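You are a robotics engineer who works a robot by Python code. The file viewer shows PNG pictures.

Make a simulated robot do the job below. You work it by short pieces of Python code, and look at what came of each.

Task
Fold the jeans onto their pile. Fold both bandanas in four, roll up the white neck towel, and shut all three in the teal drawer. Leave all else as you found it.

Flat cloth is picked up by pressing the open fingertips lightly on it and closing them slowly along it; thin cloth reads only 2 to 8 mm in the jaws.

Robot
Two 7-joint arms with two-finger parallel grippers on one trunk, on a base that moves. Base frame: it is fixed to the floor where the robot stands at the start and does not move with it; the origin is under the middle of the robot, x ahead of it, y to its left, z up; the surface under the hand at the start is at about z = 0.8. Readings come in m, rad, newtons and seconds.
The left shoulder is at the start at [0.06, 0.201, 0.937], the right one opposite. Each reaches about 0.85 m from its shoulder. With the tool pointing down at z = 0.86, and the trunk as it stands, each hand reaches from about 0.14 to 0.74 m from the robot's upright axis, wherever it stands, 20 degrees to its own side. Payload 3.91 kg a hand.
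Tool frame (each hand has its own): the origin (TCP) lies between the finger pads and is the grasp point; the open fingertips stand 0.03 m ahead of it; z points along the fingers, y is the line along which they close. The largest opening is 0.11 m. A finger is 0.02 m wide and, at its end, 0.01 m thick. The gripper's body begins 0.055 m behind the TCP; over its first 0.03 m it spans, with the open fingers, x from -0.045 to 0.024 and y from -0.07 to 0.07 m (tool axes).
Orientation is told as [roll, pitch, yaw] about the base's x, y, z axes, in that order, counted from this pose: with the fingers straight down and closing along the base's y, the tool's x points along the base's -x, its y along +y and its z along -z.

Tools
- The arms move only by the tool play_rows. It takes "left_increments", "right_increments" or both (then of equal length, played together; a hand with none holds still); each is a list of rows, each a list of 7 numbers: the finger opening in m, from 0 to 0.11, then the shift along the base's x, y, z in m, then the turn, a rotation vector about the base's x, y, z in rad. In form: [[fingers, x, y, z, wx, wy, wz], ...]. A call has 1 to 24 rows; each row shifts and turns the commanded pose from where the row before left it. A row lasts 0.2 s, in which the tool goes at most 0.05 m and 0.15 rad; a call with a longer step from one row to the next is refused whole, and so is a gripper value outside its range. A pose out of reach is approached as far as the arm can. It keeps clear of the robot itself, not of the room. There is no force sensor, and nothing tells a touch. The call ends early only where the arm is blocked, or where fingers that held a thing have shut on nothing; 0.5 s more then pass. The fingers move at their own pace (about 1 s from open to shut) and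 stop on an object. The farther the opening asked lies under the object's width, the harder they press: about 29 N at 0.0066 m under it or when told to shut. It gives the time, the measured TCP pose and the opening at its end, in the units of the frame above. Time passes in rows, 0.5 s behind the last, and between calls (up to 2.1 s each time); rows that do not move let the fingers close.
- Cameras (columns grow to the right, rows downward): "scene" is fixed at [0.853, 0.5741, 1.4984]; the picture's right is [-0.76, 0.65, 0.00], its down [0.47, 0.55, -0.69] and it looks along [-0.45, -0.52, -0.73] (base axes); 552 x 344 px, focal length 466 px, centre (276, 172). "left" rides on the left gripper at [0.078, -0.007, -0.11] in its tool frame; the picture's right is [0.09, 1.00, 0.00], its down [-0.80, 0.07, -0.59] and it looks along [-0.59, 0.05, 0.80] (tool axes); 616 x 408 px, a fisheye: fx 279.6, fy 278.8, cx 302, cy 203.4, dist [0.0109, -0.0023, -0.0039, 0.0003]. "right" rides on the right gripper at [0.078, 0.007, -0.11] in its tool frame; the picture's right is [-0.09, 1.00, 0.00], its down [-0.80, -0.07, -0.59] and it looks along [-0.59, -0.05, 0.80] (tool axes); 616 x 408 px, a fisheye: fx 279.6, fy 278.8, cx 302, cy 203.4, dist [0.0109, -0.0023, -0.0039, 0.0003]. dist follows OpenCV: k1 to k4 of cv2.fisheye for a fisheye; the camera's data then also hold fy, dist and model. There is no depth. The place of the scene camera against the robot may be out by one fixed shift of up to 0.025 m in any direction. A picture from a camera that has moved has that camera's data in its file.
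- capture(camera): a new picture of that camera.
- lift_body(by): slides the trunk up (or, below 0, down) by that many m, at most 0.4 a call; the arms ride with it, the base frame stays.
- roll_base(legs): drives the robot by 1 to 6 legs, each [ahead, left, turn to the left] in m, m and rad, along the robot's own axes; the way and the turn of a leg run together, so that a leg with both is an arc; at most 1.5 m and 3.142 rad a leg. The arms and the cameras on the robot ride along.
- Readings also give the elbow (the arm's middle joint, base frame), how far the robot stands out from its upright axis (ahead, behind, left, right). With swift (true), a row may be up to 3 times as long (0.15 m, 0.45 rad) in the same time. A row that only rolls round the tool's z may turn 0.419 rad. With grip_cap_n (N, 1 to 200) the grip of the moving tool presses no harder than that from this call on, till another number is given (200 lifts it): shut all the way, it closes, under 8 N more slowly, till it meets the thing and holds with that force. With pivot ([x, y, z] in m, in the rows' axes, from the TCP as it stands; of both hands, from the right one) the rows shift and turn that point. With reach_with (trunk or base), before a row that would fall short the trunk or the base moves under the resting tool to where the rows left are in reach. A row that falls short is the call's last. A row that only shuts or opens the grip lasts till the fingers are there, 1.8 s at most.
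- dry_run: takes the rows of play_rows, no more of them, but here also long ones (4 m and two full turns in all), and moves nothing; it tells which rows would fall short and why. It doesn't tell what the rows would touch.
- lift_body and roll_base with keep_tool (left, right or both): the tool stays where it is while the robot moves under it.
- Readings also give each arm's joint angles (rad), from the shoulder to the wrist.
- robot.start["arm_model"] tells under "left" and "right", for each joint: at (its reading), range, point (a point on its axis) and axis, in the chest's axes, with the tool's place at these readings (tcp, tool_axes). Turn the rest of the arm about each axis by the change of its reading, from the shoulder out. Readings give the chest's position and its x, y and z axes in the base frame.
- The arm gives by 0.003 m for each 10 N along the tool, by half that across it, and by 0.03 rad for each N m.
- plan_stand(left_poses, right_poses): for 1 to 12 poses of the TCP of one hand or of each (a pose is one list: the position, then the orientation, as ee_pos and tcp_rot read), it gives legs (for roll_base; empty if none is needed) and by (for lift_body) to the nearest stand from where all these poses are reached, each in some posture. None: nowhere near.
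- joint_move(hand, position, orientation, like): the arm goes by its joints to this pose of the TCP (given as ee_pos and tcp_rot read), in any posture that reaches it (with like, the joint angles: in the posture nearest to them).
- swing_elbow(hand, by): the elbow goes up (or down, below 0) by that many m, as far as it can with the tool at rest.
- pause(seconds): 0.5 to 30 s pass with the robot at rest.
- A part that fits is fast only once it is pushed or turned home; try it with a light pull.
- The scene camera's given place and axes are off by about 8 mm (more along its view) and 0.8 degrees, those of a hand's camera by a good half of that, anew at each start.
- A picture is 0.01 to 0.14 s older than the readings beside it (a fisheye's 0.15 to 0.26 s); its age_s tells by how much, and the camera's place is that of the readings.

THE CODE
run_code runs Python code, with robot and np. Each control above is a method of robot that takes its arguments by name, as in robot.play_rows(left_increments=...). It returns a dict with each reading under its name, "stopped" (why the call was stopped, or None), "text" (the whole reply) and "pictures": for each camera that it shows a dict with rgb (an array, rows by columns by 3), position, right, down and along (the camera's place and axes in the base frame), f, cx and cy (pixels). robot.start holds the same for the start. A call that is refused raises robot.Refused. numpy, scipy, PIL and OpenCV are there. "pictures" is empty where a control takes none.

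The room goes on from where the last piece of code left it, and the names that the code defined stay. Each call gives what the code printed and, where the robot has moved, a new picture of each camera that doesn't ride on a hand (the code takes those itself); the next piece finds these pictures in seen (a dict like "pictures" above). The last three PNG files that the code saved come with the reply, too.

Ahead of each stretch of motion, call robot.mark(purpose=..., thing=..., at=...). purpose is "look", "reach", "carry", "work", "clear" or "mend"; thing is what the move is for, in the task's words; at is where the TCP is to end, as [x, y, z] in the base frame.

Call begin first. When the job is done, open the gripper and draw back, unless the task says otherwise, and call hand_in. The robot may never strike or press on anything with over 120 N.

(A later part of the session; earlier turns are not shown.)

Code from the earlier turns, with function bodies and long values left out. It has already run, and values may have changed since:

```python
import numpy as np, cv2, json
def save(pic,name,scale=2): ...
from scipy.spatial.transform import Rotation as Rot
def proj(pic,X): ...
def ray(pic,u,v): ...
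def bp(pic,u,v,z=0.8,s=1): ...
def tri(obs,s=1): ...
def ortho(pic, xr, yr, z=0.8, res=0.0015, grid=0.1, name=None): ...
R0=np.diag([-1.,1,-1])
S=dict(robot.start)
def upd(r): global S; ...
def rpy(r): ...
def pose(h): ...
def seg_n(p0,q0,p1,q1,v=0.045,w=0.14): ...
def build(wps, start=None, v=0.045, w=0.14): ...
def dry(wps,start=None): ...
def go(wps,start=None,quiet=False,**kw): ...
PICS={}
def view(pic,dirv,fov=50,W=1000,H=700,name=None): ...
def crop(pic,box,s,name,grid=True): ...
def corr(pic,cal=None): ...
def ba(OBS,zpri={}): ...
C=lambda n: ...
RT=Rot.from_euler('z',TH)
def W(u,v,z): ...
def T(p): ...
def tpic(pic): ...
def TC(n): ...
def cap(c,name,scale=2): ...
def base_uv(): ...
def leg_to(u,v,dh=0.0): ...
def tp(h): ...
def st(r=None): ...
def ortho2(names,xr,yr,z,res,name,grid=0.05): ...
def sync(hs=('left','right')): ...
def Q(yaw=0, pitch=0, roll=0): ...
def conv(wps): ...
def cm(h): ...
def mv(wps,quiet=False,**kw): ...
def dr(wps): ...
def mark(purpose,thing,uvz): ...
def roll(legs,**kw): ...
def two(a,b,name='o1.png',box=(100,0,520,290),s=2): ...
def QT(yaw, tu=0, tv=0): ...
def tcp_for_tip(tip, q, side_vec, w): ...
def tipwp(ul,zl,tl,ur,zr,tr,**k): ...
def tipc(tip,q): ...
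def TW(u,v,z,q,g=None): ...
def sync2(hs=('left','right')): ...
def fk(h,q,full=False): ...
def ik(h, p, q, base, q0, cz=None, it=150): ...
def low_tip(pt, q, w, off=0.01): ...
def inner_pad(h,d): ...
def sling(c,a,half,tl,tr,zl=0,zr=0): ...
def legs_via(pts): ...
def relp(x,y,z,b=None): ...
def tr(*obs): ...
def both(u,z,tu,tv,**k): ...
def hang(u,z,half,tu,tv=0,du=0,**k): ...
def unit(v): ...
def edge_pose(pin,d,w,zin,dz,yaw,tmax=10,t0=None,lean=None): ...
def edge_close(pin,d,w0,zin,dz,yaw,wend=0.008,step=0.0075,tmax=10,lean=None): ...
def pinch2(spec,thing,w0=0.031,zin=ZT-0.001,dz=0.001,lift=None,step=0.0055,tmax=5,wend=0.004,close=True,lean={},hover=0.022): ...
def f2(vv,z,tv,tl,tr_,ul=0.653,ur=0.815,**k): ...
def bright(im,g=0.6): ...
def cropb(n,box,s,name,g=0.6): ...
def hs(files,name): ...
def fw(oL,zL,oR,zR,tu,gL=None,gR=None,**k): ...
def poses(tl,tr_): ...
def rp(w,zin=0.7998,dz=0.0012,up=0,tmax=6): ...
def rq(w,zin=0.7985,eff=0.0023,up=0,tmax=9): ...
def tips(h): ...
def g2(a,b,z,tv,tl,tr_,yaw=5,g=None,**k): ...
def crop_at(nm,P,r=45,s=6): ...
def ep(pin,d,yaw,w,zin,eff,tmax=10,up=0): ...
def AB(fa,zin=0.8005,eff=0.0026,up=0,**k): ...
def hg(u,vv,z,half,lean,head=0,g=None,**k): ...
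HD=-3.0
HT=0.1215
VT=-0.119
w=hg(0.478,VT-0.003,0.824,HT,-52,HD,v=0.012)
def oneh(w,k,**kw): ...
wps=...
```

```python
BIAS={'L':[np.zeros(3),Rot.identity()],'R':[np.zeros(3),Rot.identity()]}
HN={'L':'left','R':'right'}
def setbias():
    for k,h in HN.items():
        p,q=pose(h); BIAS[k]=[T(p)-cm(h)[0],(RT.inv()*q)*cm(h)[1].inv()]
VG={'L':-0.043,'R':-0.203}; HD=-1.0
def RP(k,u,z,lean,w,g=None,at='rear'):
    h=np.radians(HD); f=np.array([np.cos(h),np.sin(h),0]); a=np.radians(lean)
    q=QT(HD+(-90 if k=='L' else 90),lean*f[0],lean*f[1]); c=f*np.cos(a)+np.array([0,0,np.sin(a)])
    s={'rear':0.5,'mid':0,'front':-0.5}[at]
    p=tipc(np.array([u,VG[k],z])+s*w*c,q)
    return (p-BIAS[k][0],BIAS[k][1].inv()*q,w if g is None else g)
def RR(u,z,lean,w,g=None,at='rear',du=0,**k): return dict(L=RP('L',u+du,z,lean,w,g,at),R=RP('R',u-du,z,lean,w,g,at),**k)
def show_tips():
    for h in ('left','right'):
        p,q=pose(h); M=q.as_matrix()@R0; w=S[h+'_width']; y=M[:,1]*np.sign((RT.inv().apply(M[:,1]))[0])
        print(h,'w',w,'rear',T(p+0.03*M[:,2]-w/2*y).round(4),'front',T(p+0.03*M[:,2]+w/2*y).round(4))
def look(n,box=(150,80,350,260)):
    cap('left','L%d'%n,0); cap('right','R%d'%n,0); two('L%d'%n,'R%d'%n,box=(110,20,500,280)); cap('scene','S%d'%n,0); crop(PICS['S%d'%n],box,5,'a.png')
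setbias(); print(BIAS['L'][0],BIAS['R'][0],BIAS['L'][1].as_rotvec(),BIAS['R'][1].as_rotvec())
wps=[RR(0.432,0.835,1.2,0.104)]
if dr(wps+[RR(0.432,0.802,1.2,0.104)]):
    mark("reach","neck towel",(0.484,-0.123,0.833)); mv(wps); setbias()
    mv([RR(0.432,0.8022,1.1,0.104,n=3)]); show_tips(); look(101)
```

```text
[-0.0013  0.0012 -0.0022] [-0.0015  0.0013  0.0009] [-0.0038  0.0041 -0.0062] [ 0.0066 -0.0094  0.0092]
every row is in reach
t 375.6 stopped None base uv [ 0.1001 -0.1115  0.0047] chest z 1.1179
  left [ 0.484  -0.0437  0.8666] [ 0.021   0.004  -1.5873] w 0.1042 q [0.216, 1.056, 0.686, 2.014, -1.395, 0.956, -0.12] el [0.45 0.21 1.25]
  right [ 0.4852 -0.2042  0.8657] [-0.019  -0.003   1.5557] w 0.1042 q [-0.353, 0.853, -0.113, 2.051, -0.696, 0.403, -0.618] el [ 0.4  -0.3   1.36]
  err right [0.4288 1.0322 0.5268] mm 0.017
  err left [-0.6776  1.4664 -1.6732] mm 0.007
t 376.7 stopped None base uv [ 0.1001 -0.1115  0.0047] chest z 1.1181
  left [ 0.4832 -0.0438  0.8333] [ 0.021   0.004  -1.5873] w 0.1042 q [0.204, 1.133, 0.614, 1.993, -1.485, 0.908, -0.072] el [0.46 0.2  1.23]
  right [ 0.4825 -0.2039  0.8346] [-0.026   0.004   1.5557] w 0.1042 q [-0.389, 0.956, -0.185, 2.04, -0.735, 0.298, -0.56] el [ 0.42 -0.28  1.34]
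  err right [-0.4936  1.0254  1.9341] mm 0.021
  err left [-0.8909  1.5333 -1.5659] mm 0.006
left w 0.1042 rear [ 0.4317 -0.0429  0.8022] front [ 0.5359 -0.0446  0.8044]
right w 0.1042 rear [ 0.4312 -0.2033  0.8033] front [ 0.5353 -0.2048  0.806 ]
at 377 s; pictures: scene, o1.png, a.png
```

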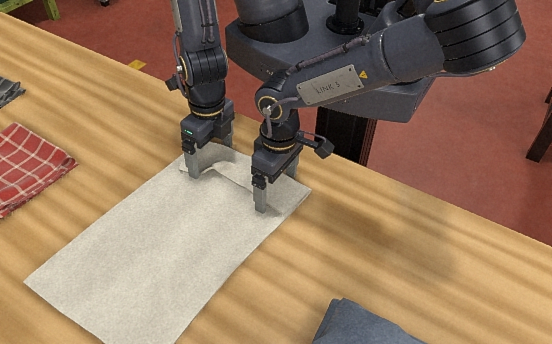

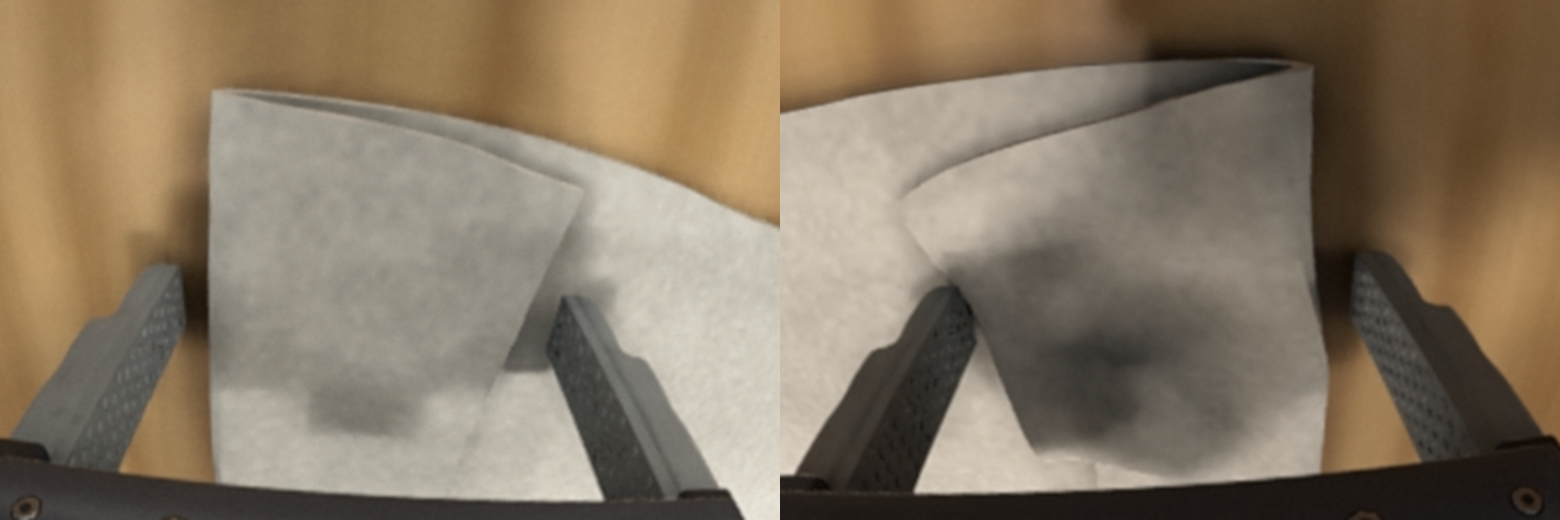

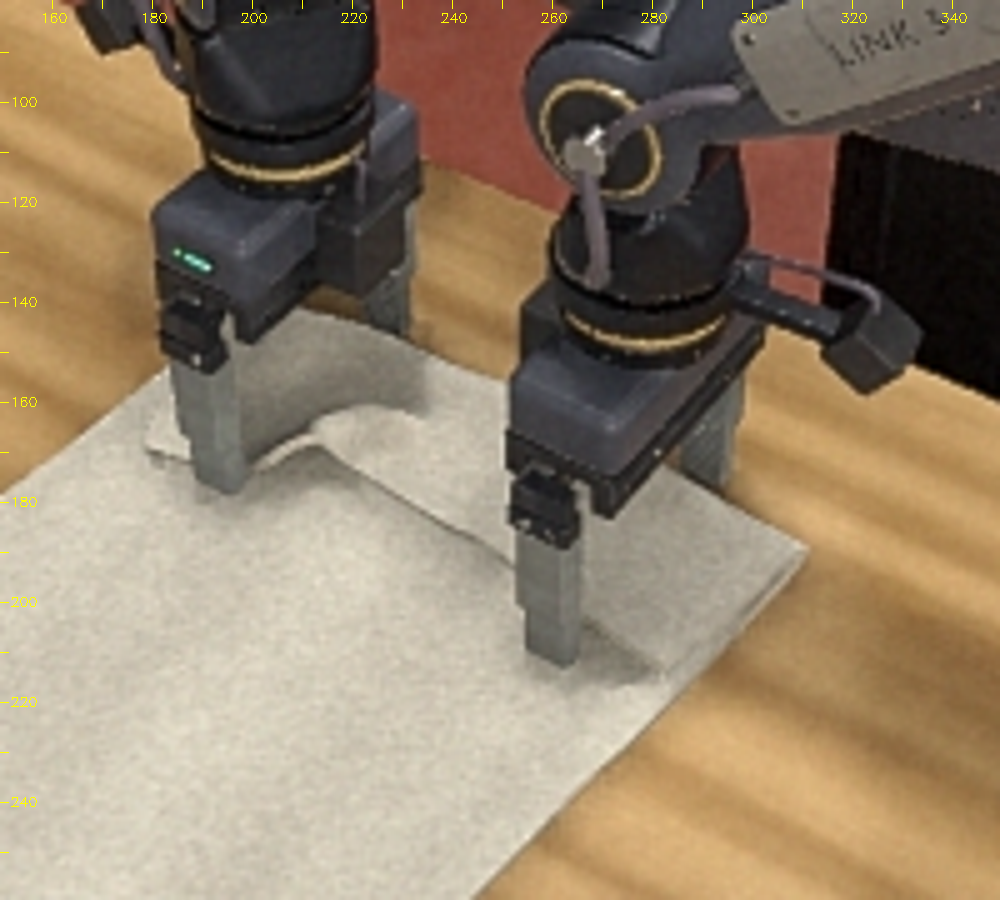

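```python
def sq(ur,w,zr=0.8022,diff=0.0021,g=None,**k): return RR(ur,zr,np.degrees(np.arcsin(diff/max(w,0.02))),w,g,**k)
mark("work","neck towel",(0.465,-0.123,0.833))
mv([sq(0.435,0.092),sq(0.437,0.080),sq(0.438,0.068),sq(0.439,0.056)]); show_tips(); look(102)
```

```text
t 378.1 stopped None base uv [ 0.1001 -0.1115  0.0047] chest z 1.118
  left [ 0.4653 -0.0429  0.8334] [ 0.038  -0.002  -1.5873] w 0.0563 q [0.194, 1.117, 0.599, 2.066, -1.55, 0.883, 0.026] el [0.46 0.2  1.24]
  right [ 0.4651 -0.2029  0.8341] [-0.045   0.007   1.5577] w 0.055 q [-0.48, 0.963, -0.257, 2.108, -0.752, 0.211, -0.492] el [ 0.41 -0.26  1.34]
  err right [-0.3554  1.5829  1.3979] mm 0.022
  err left [-1.1958  2.0309 -1.5021] mm 0.006
left w 0.0563 rear [ 0.4383 -0.0425  0.8024] front [ 0.4946 -0.0434  0.8045]
right w 0.055 rear [ 0.4389 -0.2028  0.8029] front [ 0.4939 -0.2035  0.8054]
at 378 s; pictures: scene, o1.png, a.png
```

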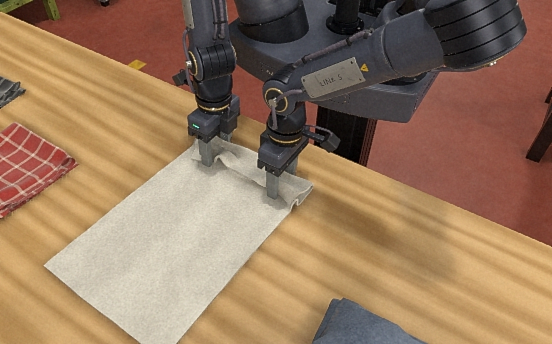

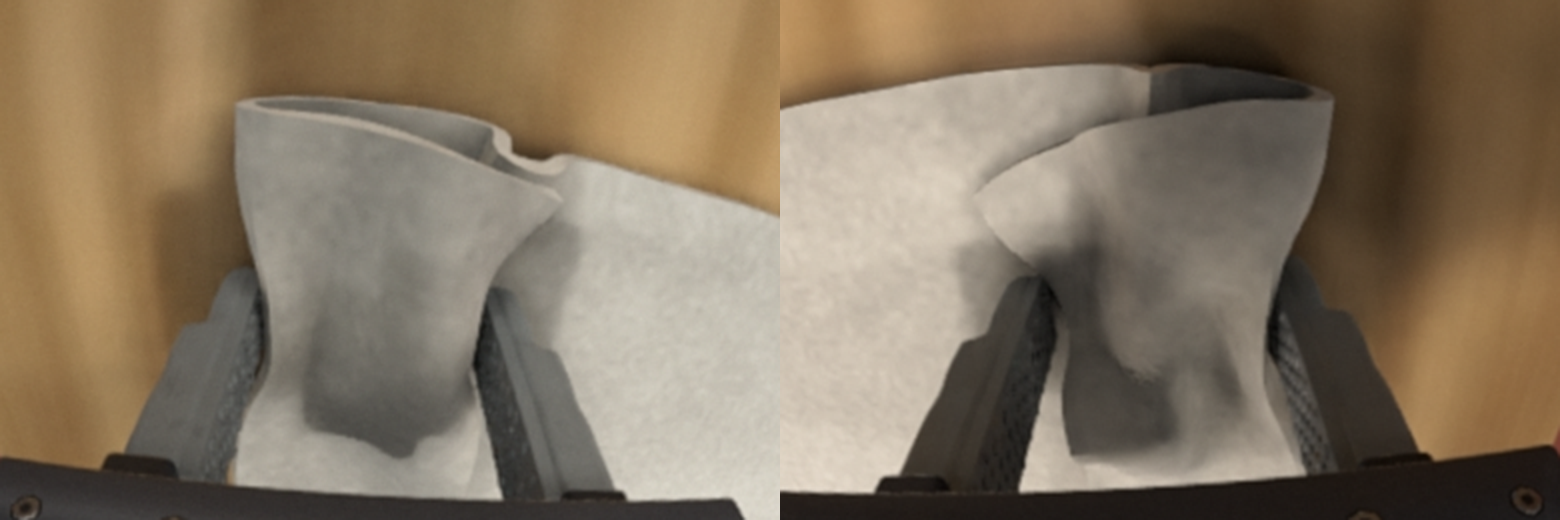

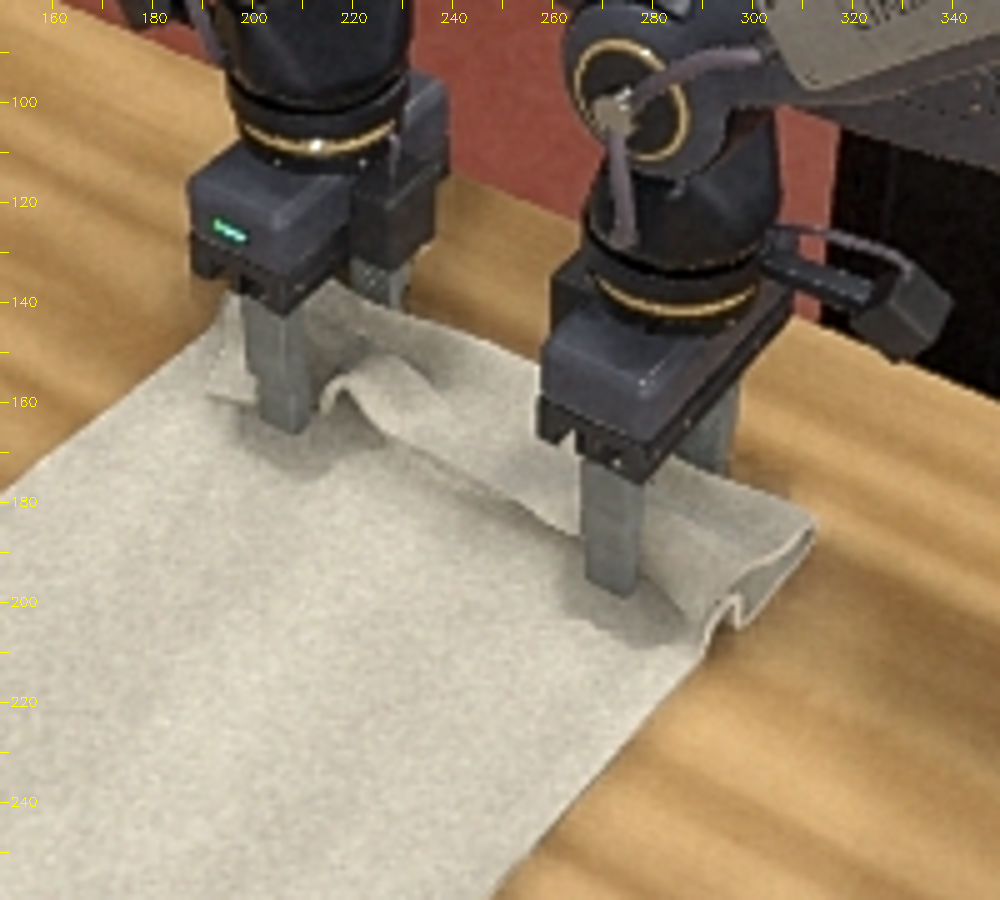

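```python
def QS(k,lam,phi,head=0.0,tu=0.0):
    s=1 if k=='L' else -1
    q=QT(-90*s,0,-lam*s); z=(q.as_matrix()@R0)[:,2]
    q=Rot.from_rotvec(-s*z*np.radians(phi))*q
    return Rot.from_euler('z',np.radians(head))*Rot.from_rotvec([0,-np.radians(tu),0])*q
def cam_dir(q): return (q.as_matrix()@R0)[:,0]
print(cam_dir(QS('L',90,0)),cam_dir(QS('L',90,90)),cam_dir(QS('R',90,90)),cam_dir(QS('L',90,180)))
np.set_printoptions(precision=2,suppress=True)
base=(0.25,-0.155,0)
for k,h in HN.items():
    s=1 if k=='L' else -1
    q0=np.array(S[h+'_joint angles'])
    for flip in (0,1):
        x=q0.copy()
        if flip: x[4]=x[4]+np.pi*(1 if x[4]<0 else -1); x[5]=-x[5]; x[6]=-2.5*s
        ph0=180 if flip else 0
        for (u,z,lam,ph) in ((0.825,0.81,45,0),(0.72,1.0,88,0),(0.72,1.0,88,100),(0.72,1.0,88,200),(0.70,1.0,88,290),(0.6,0.83,55,290),(0.6,0.83,55,315)):
            q=QS(k,lam,ph0+ph); x,e,pts=ik(h,tipc((u,-0.155+s*0.115,z),q),q,base,x)
            print(k,flip,(u,z,lam,ph),x,round(e,4),pts[3])
np.set_printoptions(precision=4,suppress=True)
```

```text
[-0.  0. -1.] [-1. -0. -0.] [-1.  0. -0.] [ 0. -0.  1.]
L 0 (0.825, 0.81, 45, 0) [ 0.75  1.51  1.09  1.19 -0.85  1.04 -1.41] 0.0 [0.56 0.27 1.06]
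L 0 (0.72, 1.0, 88, 0) [ 1.18  1.62  1.45  1.62 -0.43  1.11 -1.51] 0.0 [0.44 0.33 1.  ]
L 0 (0.72, 1.0, 88, 100) [ 1.08  1.29  1.08  1.62  0.1   1.05 -0.18] 0.0 [0.46 0.35 1.11]
L 0 (0.72, 1.0, 88, 200) [0.86 1.05 0.67 1.62 0.56 1.16 1.21] 0.0002 [0.5  0.31 1.2 ]
L 0 (0.7, 1.0, 88, 290) [0.67 0.92 0.34 1.7  0.82 1.29 2.55] 0.0 [0.52 0.27 1.25]
L 0 (0.6, 0.83, 55, 290) [0.63 0.95 0.16 2.03 0.72 0.62 2.29] 0.0 [0.53 0.26 1.25]
L 0 (0.6, 0.83, 55, 315) [0.55 0.94 0.07 2.03 0.83 0.67 2.64] 0.0001 [0.54 0.25 1.26]
L 1 (0.825, 0.81, 45, 0) [ 0.61  1.33  0.71  1.19  2.78 -0.9  -1.66] 0.0002 [0.58 0.25 1.13]
L 1 (0.72, 1.0, 88, 0) [ 1.17  1.54  1.37  1.62  2.83 -1.08 -1.6 ] 0.0005 [0.44 0.34 1.02]
L 1 (0.72, 1.0, 88, 100) [ 1.17  1.54  1.37  1.62  2.83 -1.08  0.14] 0.0004 [0.44 0.34 1.02]
L 1 (0.72, 1.0, 88, 200) [ 1.17  1.54  1.37  1.62  2.83 -1.08  1.89] 0.0004 [0.44 0.34 1.02]
L 1 (0.7, 1.0, 88, 290) [ 1.16  1.39  1.2   1.66  2.83 -1.08  2.97] 0.1432 [0.44 0.35 1.07]
L 1 (0.6, 0.83, 55, 290) [ 1.05  1.11  0.67  2.03  2.83 -0.5   2.97] 0.0668 [0.46 0.34 1.17]
L 1 (0.6, 0.83, 55, 315) [ 0.97  1.07  0.57  1.99  2.83 -0.55  2.97] 0.2029 [0.48 0.33 1.19]
R 0 (0.825, 0.81, 45, 0) [ 0.63  1.35  0.77  1.19 -0.43  0.91 -1.62] 0.0004 [ 0.58 -0.56  1.12]
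R 0 (0.72, 1.0, 88, 0) [ 1.12  1.38  1.19  1.62 -0.05  1.04 -1.81] 0.0 [ 0.45 -0.66  1.08]
R 0 (0.72, 1.0, 88, 100) [ 0.93  1.11  0.78  1.63  0.45  1.11 -0.45] 0.0001 [ 0.49 -0.64  1.18]
R 0 (0.72, 1.0, 88, 200) [0.69 0.96 0.4  1.63 0.78 1.27 1.05] 0.0 [ 0.52 -0.59  1.24]
R 0 (0.7, 1.0, 88, 290) [0.51 0.89 0.11 1.7  0.95 1.39 2.46] 0.0 [ 0.54 -0.55  1.27]
R 0 (0.6, 0.83, 55, 290) [ 0.46  0.94 -0.03  2.03  0.93  0.72  2.13] 0.0 [ 0.55 -0.54  1.26]
R 0 (0.6, 0.83, 55, 315) [ 0.38  0.94 -0.12  2.03  1.    0.77  2.51] 0.0001 [ 0.56 -0.52  1.27]
R 1 (0.825, 0.81, 45, 0) [-0.27  1.49 -1.06  1.19  1.57  1.47  0.65] 0.0003 [ 0.63 -0.28  1.17]
R 1 (0.72, 1.0, 88, 0) [-0.13  1.12 -0.81  1.63  1.48  1.98  0.38] 0.0005 [ 0.61 -0.37  1.27]
R 1 (0.72, 1.0, 88, 100) [-0.13  1.12 -0.81  1.62  1.48  1.98  2.13] 0.0004 [ 0.61 -0.37  1.27]
R 1 (0.72, 1.0, 88, 200) [-0.16  1.16 -0.88  1.6   1.51  1.98  2.97] 0.2708 [ 0.61 -0.36  1.26]
R 1 (0.7, 1.0, 88, 290) [-0.1   1.42 -0.98  1.16  1.36  1.98  2.97] 0.7735 [ 0.64 -0.34  1.18]
R 1 (0.6, 0.83, 55, 290) [-0.31  1.36 -0.98  2.04  1.57  1.56  2.97] 0.5998 [ 0.62 -0.29  1.22]
R 1 (0.6, 0.83, 55, 315) [-0.31  1.35 -0.98  2.04  1.57  1.56  2.97] 0.7312 [ 0.62 -0.29  1.22]
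at 378 s; pictures: none, as the robot has not moved
```

```python
def SP(k,u,vv,z,lam,phi,w,g=None,at='mid',head=0.0,bias=True):
    q=QS(k,lam,phi,head); y=(q.as_matrix()@R0)[:,1]; y0=(QS(k,lam,0,head).as_matrix()@R0)[:,1]; y=y*np.sign(y0[0])   # toward the far finger at phi=0
    p=tipc(np.array([u,vv,z])+{'near':0.5,'mid':0,'far':-0.5}[at]*w*y,q)
    if bias: p,q=p-BIAS[k][0],BIAS[k][1].inv()*q
    return (p,q,w if g is None else g)
def SS(u,vc_,half,z,lam,phi,w,g=None,at='mid',head=0.0,**k):
    h=np.radians(head); l=np.array([-np.sin(h),np.cos(h)])*half
    return dict(L=SP('L',u+l[0],vc_+l[1],z,lam,phi,w,g,at,head),R=SP('R',u-l[0],vc_-l[1],z,lam,phi,w,g,at,head),**k)
print(T(bp(C('S102'),44,266,0.803)),T(bp(C('S102'),104,326,0.803)),T(bp(C('S102'),177,342,0.803)))
mark("mend","neck towel",(0.80,-0.155,0.90))
mv([RR(0.436,0.83,1,0.07,n=2),RR(0.50,0.90,0,0.045)])
roll([leg_to(0.245,-0.15)])
wps=[SS(0.815,-0.155,0.094,0.865,45,4,0.04)]
if dr(wps):
    mv(wps); setbias(); cap('left','L103',2); cap('right','R103',2)
```

```text
[ 0.8358 -0.292   0.803 ] [ 0.8606 -0.127   0.803 ] [ 0.8211 -0.0138  0.803 ]
t 380.0 stopped None base uv [ 0.1001 -0.1115  0.0047] chest z 1.1187
  left [ 0.5218 -0.0432  0.929 ] [ 0.      0.     -1.5873] w 0.0451 q [0.241, 0.969, 0.808, 1.88, -1.176, 1.101, -0.344] el [0.43 0.22 1.28]
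  right [ 0.5218 -0.2034  0.9301] [0.003  0.005  1.5577] w 0.0449 q [-0.271, 0.726, 0.026, 1.915, -0.578, 0.693, -0.778] el [ 0.38 -0.34  1.38]
  err right [-0.3029  1.0448  0.6268] mm 0.017
  err left [-1.3949  1.6845 -2.6732] mm 0.006
t 381.7 stopped None base uv [ 0.2494 -0.1488  0.0017] chest z 1.1186
  left [ 0.6666 -0.0837  0.9285] [ 0.      0.     -1.5933] w 0.0451 q [0.239, 0.969, 0.806, 1.878, -1.176, 1.101, -0.344] el [0.58 0.18 1.28]
  right [ 0.6656 -0.2438  0.9298] [0.003  0.005  1.5517] w 0.0449 q [-0.269, 0.726, 0.026, 1.915, -0.578, 0.695, -0.78] el [ 0.52 -0.38  1.38]
every row is in reach
t 384.0 stopped None base uv [ 0.2495 -0.1489  0.0017] chest z 1.1182
  left [ 0.8136 -0.0391  0.8849] [-0.068  -0.784  -1.4693] w 0.0401 q [0.714, 1.407, 1.112, 1.311, -0.822, 1.005, -1.211] el [0.56 0.28 1.1 ]
  right [ 0.8141 -0.2697  0.8867] [ 0.056  -0.782   1.4787] w 0.0399 q [0.51, 1.152, 0.593, 1.309, -0.15, 0.852, -1.618] el [ 0.57 -0.54  1.2 ]
  err right [-0.4429  1.5446  1.0136] mm 0.02
  err left [-2.1075  2.1249 -2.9864] mm 0.003
at 384 s; pictures: scene, L103.png, R103.png
```

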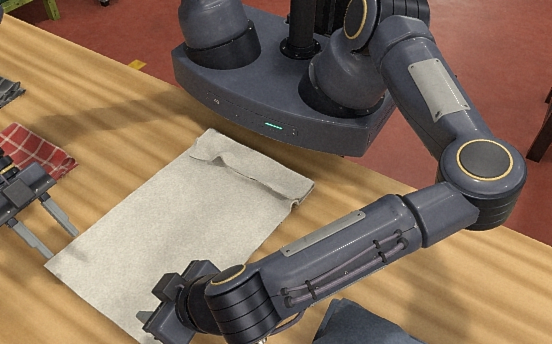

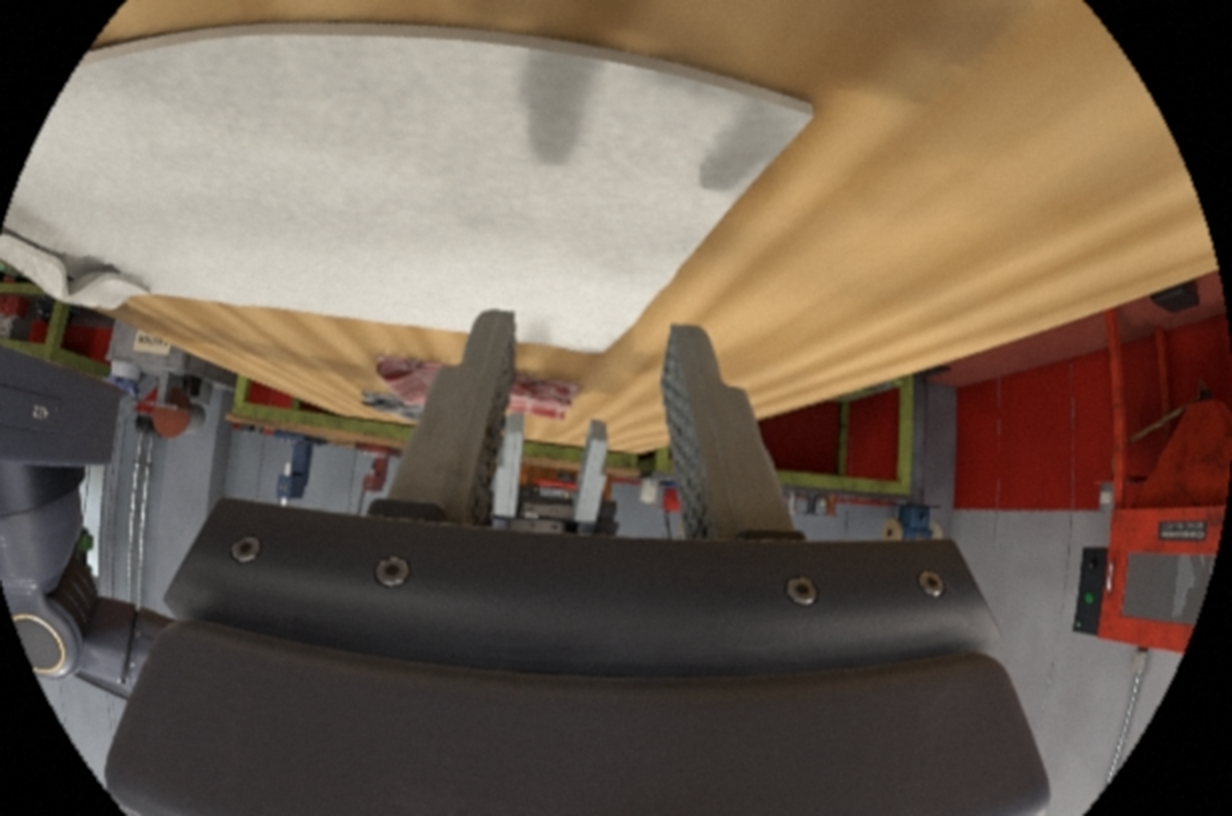

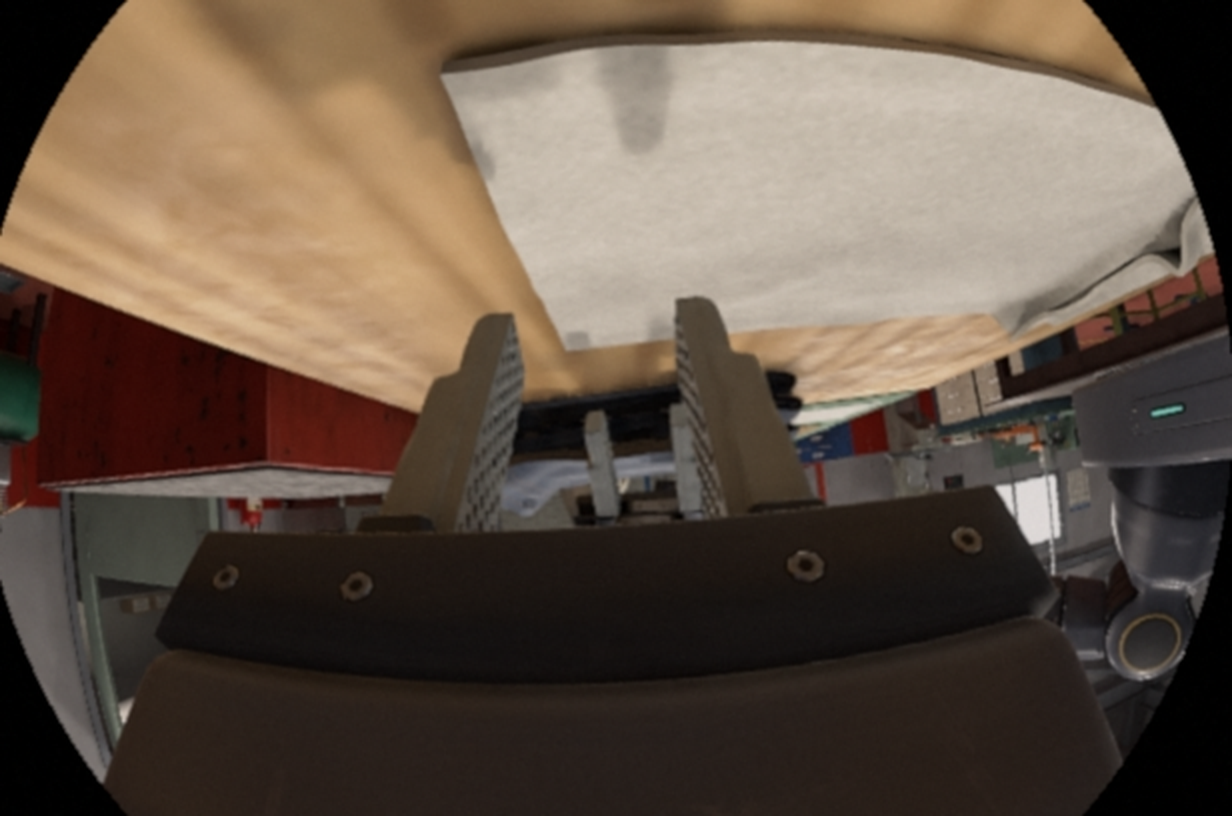

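```python
print('Lcorner',T(bp(C('L103'),812/2,114/2,0.804)),[T(bp(C('L103'),x/2,y/2,0.804)).round(4) for x,y in ((760,178),(720,225),(680,270))])
print('Rcorner',T(bp(C('R103'),441/2,73/2,0.804)),[T(bp(C('R103'),x/2,y/2,0.804)).round(4) for x,y in ((465,135),(490,195),(520,255))])
print(tr(('L103',812/2,114/2),('R103',566/2,350/2)),tr(('R103',441/2,73/2),('S102',44,266)))
def spin(u,vc_,half,z,lam,p0,p1,w,g=None,step=100,**k):
    n=int(np.ceil(abs(p1-p0)/step)); return [SS(u,vc_,half,z,lam,p0+(p1-p0)*(i+1)/n,w,g,**k) for i in range(n)]
test=[SS(0.83,-0.155,0.094,0.81,45,4,0.04),SS(0.72,-0.155,0.094,1.05,88,0,0.004)]+spin(0.72,-0.155,0.094,1.05,88,0,300,0.004)+[SS(0.62,-0.155,0.094,0.835,52,325,0.004)]
dr(test)
```

```text
Lcorner [ 0.8592 -0.0141  0.804 ] [array([ 0.8584, -0.0496,  0.804 ]), array([ 0.8569, -0.085 ,  0.804 ]), array([ 0.8542, -0.1322,  0.804 ])]
Rcorner [ 0.8418 -0.2933  0.804 ] [array([ 0.8445, -0.2659,  0.804 ]), array([ 0.8476, -0.2303,  0.804 ]), array([ 0.85  , -0.1782,  0.804 ])]
(array([ 0.859 , -0.0139,  0.8041]), array([0.0001, 0.0001])) (array([ 0.8389, -0.2924,  0.804 ]), array([0.003, 0.003]))
every row is in reach
at 384 s; pictures: scene
```

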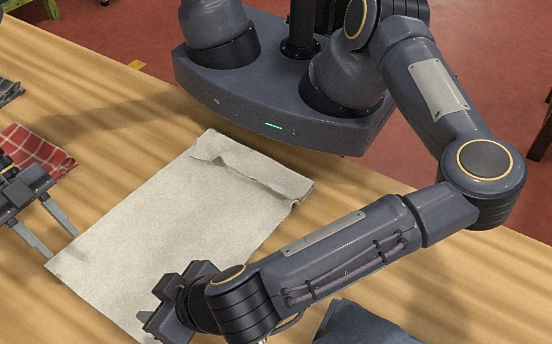

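```python
def hp(w,z=0.8078,eff=0.0029,**k):
    ww=max(w,0.004); ph=min(12,np.degrees(np.arcsin(eff/((ww+0.01)*0.707))))
    return SS(0.8235,-0.152,0.094,z,45,ph,ww,w,'near',-3.6,**k)
mark("reach","neck towel",(0.84,-0.152,0.83))
mv([hp(0.037,0.825),hp(0.037,n=3)]); show_tips(); cap('left','L104',0); cap('right','R104',0); two('L104','R104',box=(110,20,500,280))
```

```text
t 385.4 stopped None base uv [ 0.2495 -0.1489  0.0017] chest z 1.1193
  left [ 0.8496 -0.0374  0.83  ] [-0.085  -0.787  -1.5143] w 0.0372 q [0.611, 1.573, 1.112, 0.986, -0.829, 1.134, -1.41] el [0.58 0.23 1.05]
  right [ 0.8347 -0.2695  0.8298] [ 0.087  -0.778   1.3867] w 0.037 q [0.497, 1.3, 0.559, 1.171, -0.154, 0.817, -1.627] el [ 0.59 -0.53  1.15]
  err right [-0.3451  1.2864  2.942 ] mm 0.02
  err left [-1.7353  1.7791 -0.858 ] mm 0.007
left w 0.0372 rear [ 0.8297 -0.0586  0.81  ] front [ 0.8668 -0.0587  0.8078]
right w 0.037 rear [ 0.8176 -0.2462  0.8097] front [ 0.8543 -0.2507  0.8074]
at 385 s; pictures: scene, o1.png
```

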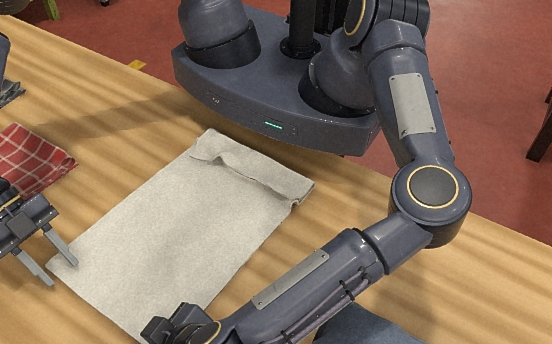

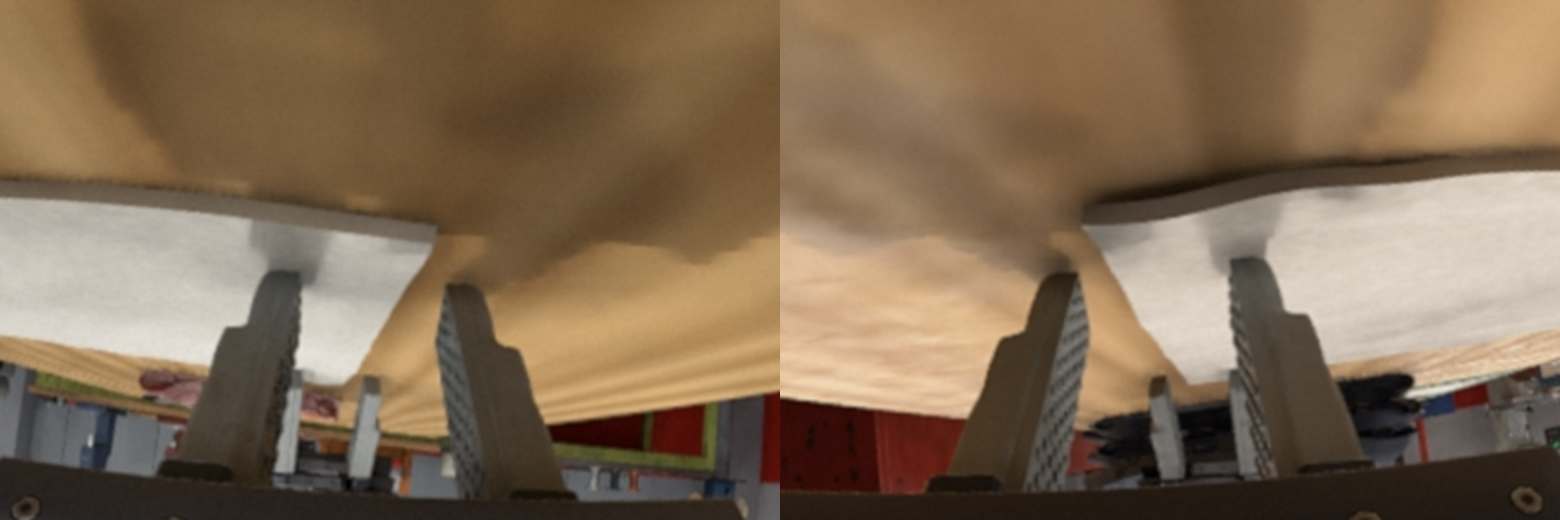

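```python
mark("work","neck towel",(0.82,-0.152,0.88))
mv([hp(w,0.8076,0.0026) for w in (0.031,0.025,0.019,0.013,0.007,0.0)]+[hp(0,0.8076,0.0026,n=3)],quiet=True); show_tips()
mv([SS(0.815,-0.152,0.094,0.86,50,8,0.004,0.0,'mid',-3.6,n=3)]); cap('left','L105',0); cap('right','R105',0); two('L105','R105',box=(110,20,500,280))
```

```text
left w 0.0036 rear [ 0.8305 -0.0595  0.8101] front [ 0.8341 -0.0592  0.8096]
right w 0.0057 rear [ 0.8184 -0.2459  0.8097] front [ 0.8239 -0.2471  0.8089]
t 388.3 stopped None base uv [ 0.2495 -0.1489  0.0017] chest z 1.1188
  left [ 0.8224 -0.0357  0.8799] [-0.166  -0.862  -1.4223] w 0.0036 q [0.707, 1.489, 1.166, 1.18, -0.771, 1.122, -1.295] el [0.56 0.27 1.07]
  right [ 0.8075 -0.2687  0.88  ] [ 0.161  -0.857   1.2937] w 0.0057 q [0.578, 1.178, 0.628, 1.356, -0.089, 0.791, -1.59] el [ 0.57 -0.55  1.18]
  err right [-0.6027  1.5933  1.73  ] mm 0.019
  err left [-2.0967  1.6896 -2.37  ] mm 0.008
at 388 s; pictures: scene, o1.png
```

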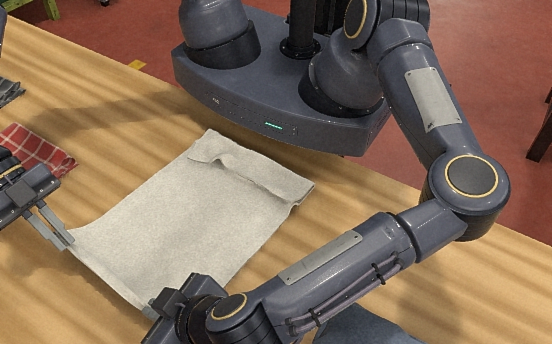

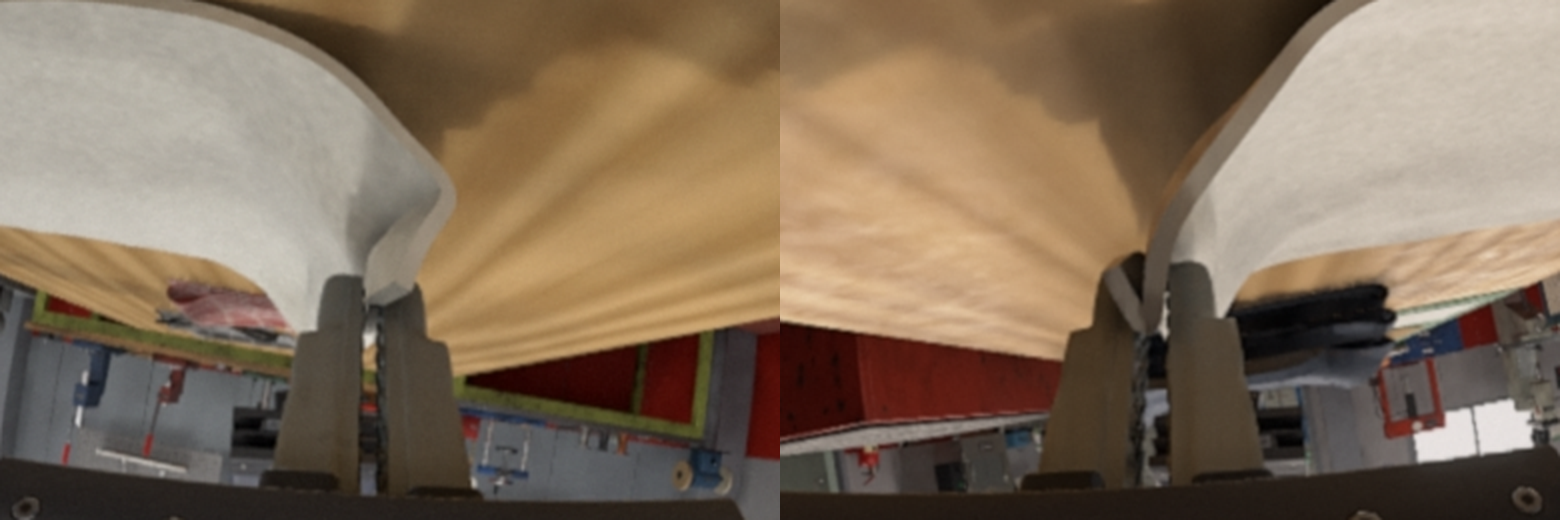

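```python
VW=-0.14; HW=0.095
wps=[SS(0.76,-0.148,HW,1.0,66,4,0.004,0.0,head=-2),SS(0.74,VW,HW,1.36,88,0,0.004,0.0)]
if dr(wps):
    mark("work","neck towel",(0.74,VW,1.36)); mv(wps); cap('left','L106',2); cap('right','R106',2)
```

```text
every row is in reach
t 391.8 stopped None base uv [ 0.2495 -0.1489  0.0017] chest z 1.1189
  left [ 0.7405 -0.0149  1.3621] [ 0.077  -1.529  -1.6503] w 0.0036 q [0.819, 1.052, 1.859, 1.288, -0.188, 1.199, -0.935] el [0.51 0.31 1.2 ]
  right [ 0.7398 -0.265   1.3612] [ 0.066  -1.532   1.4907] w 0.0057 q [0.815, 0.672, 1.33, 1.332, 0.48, 1.187, -1.361] el [ 0.45 -0.58  1.31]
  err right [-0.6894  1.5328  1.1666] mm 0.016
  err left [-1.6253  2.2559 -1.9334] mm 0.007
at 393 s; pictures: scene, L106.png, R106.png
```

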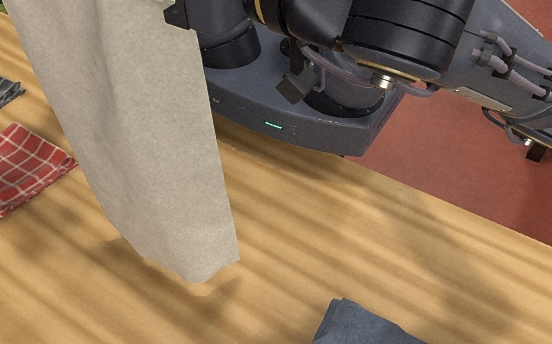

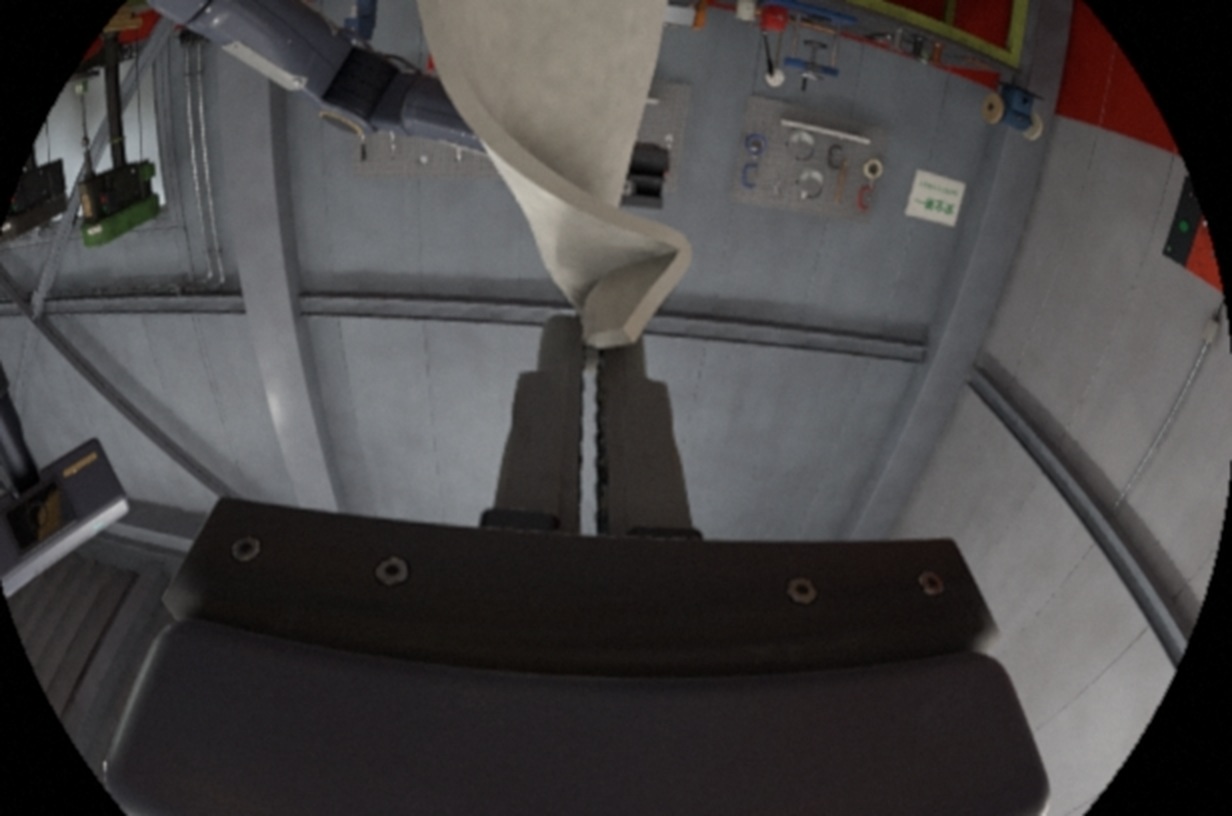

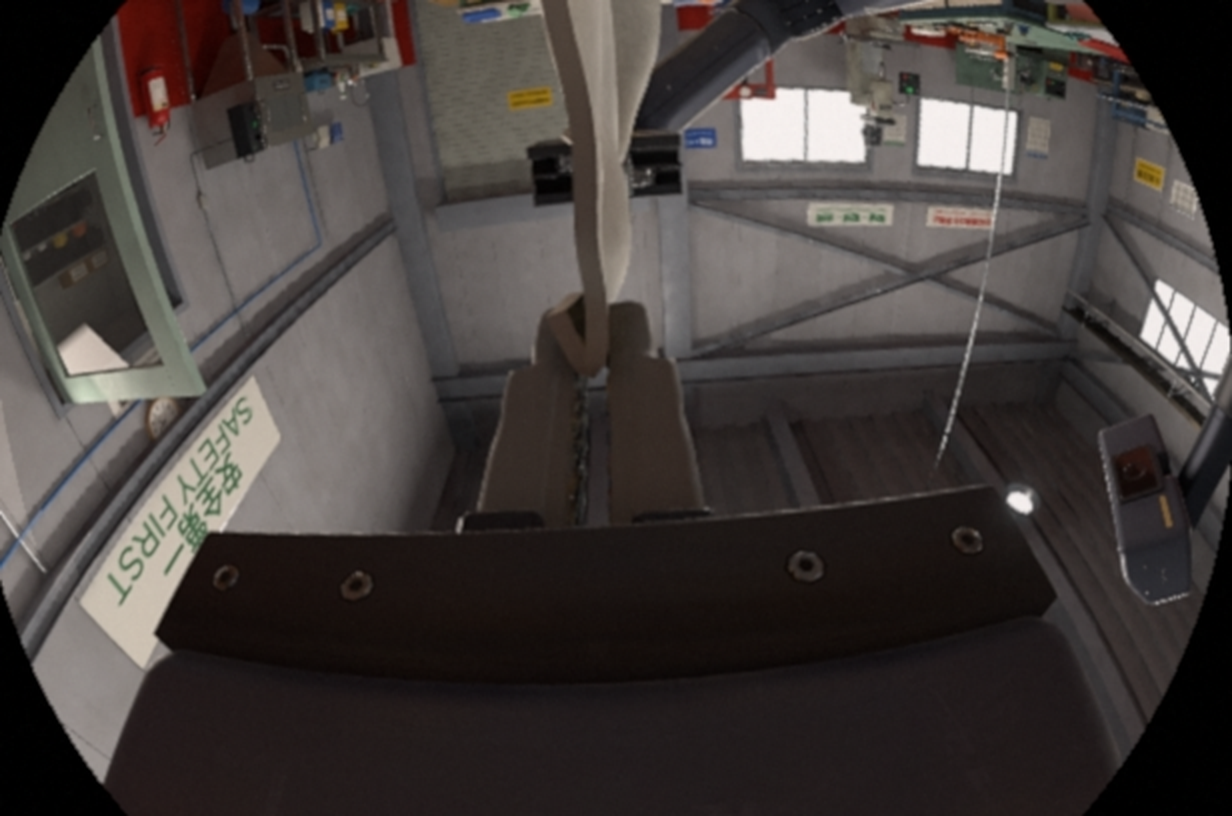

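```python
wps=spin(0.74,VW,HW,1.36,88,0,190,0.004,0.0,w=0.27) if False else [dict(x,w=0.27) for x in spin(0.74,VW,HW,1.36,88,0,190,0.004,0.0)]
# keep the rows pure rolls about each tool's own axis
def rollto(dphi,rate=0.27):
    out=[]; n=int(np.ceil(abs(dphi)/100))
    for i in range(1,n+1):
        d={'w':rate}
        for k,h in HN.items():
            p,q=cm(h); z=(q.as_matrix()@R0)[:,2]; s=1 if k=='L' else -1
            d[k]=(p,Rot.from_rotvec(-s*z*np.radians(dphi*i/n))*q)
        out.append(d)
    return out
wps=rollto(190)
if dr(wps):
    mv(wps); cap('left','L107',2); cap('right','R107',2)
```

```text
every row is in reach
t 398.6 stopped None base uv [ 0.2495 -0.1489  0.0017] chest z 1.119
  left [ 0.7406 -0.0143  1.362 ] [1.36   1.398  2.9398] w 0.0036 q [0.784, 0.588, 1.15, 1.297, 0.635, 1.3, 1.857] el [0.44 0.27 1.34]
  right [ 0.7395 -0.2655  1.3611] [-1.311   1.393  -2.8893] w 0.0055 q [0.529, 0.438, 0.702, 1.319, 0.906, 1.396, 1.717] el [ 0.43 -0.52  1.38]
  err right [-0.9781  0.9974  1.0666] mm 0.02
  err left [-1.5259  2.856  -2.0334] mm 0.005
at 399 s; pictures: scene, L107.png, R107.png
```

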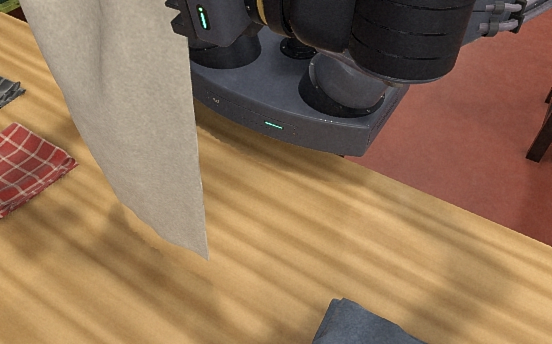

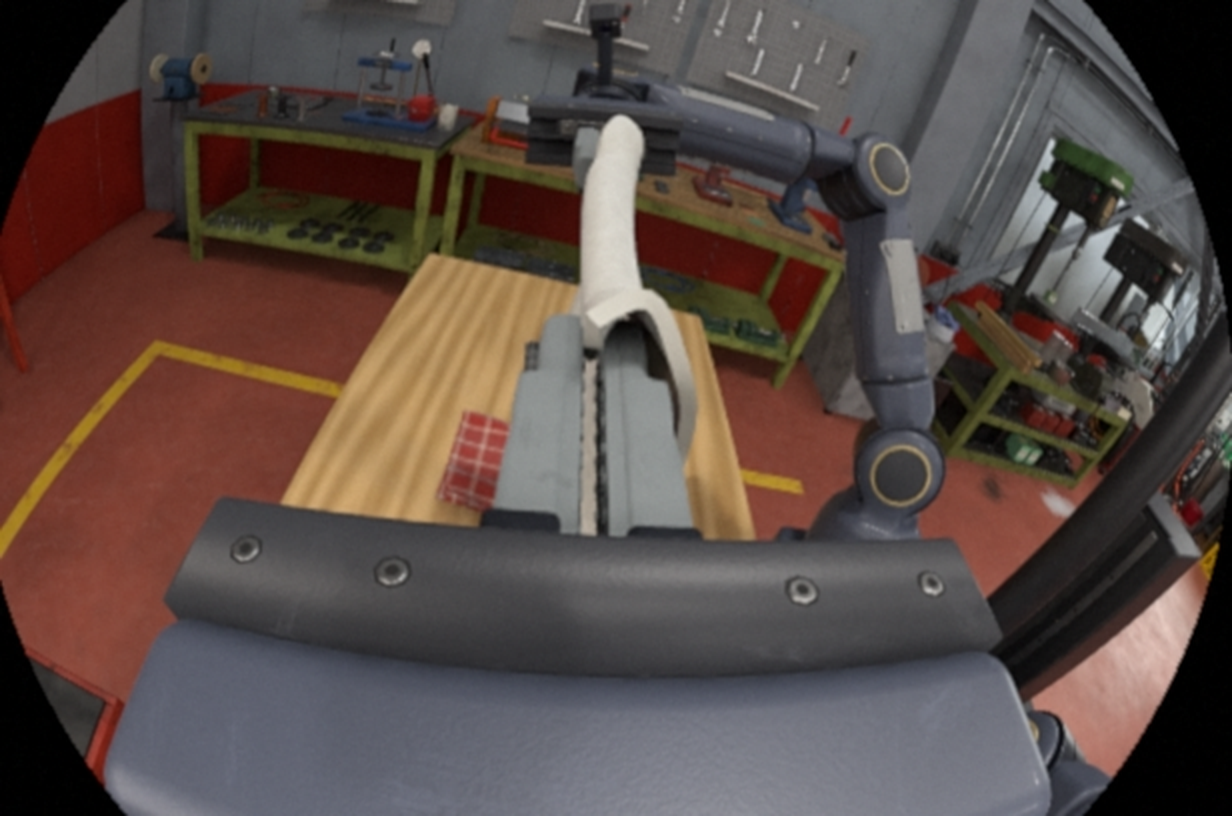

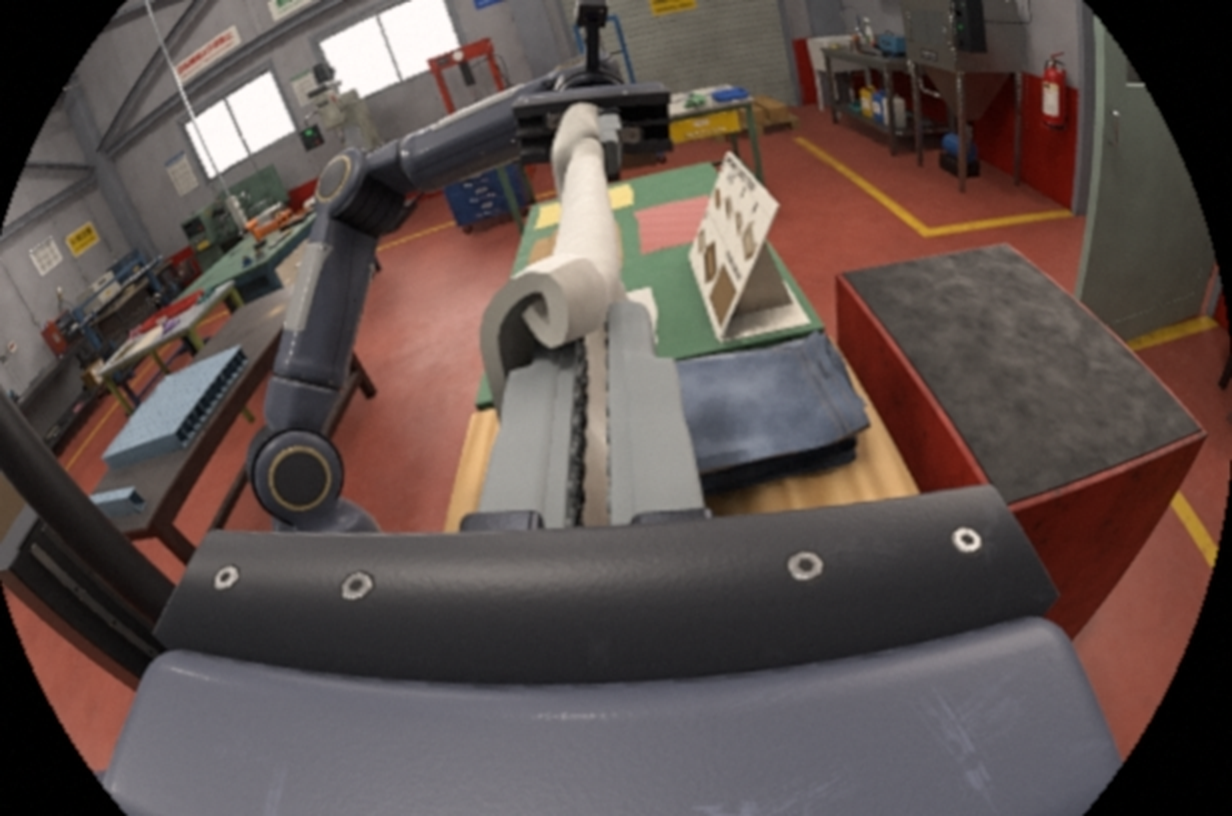

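```python
for phm in (345,335,325):
    wps=[SS(0.80,VW,HW,1.32,88,245,0.004,0.0),SS(0.86,VW,HW,1.245,88,275,0.004,0.0),SS(0.83,VW,HW,1.19,88,285,0.004,0.0,v=0.03),SS(0.72,VW,HW,1.07,86,300,0.004,0.0,v=0.04),SS(0.60,VW,HW,0.955,80,phm-10,0.004,0.0,v=0.04)]
    print(phm)
    if dr(wps+[SS(0.60,VW,HW,0.825,46,phm,0.004,0.0)]): break
```

```text
345
every row is in reach
at 401 s; pictures: scene
```

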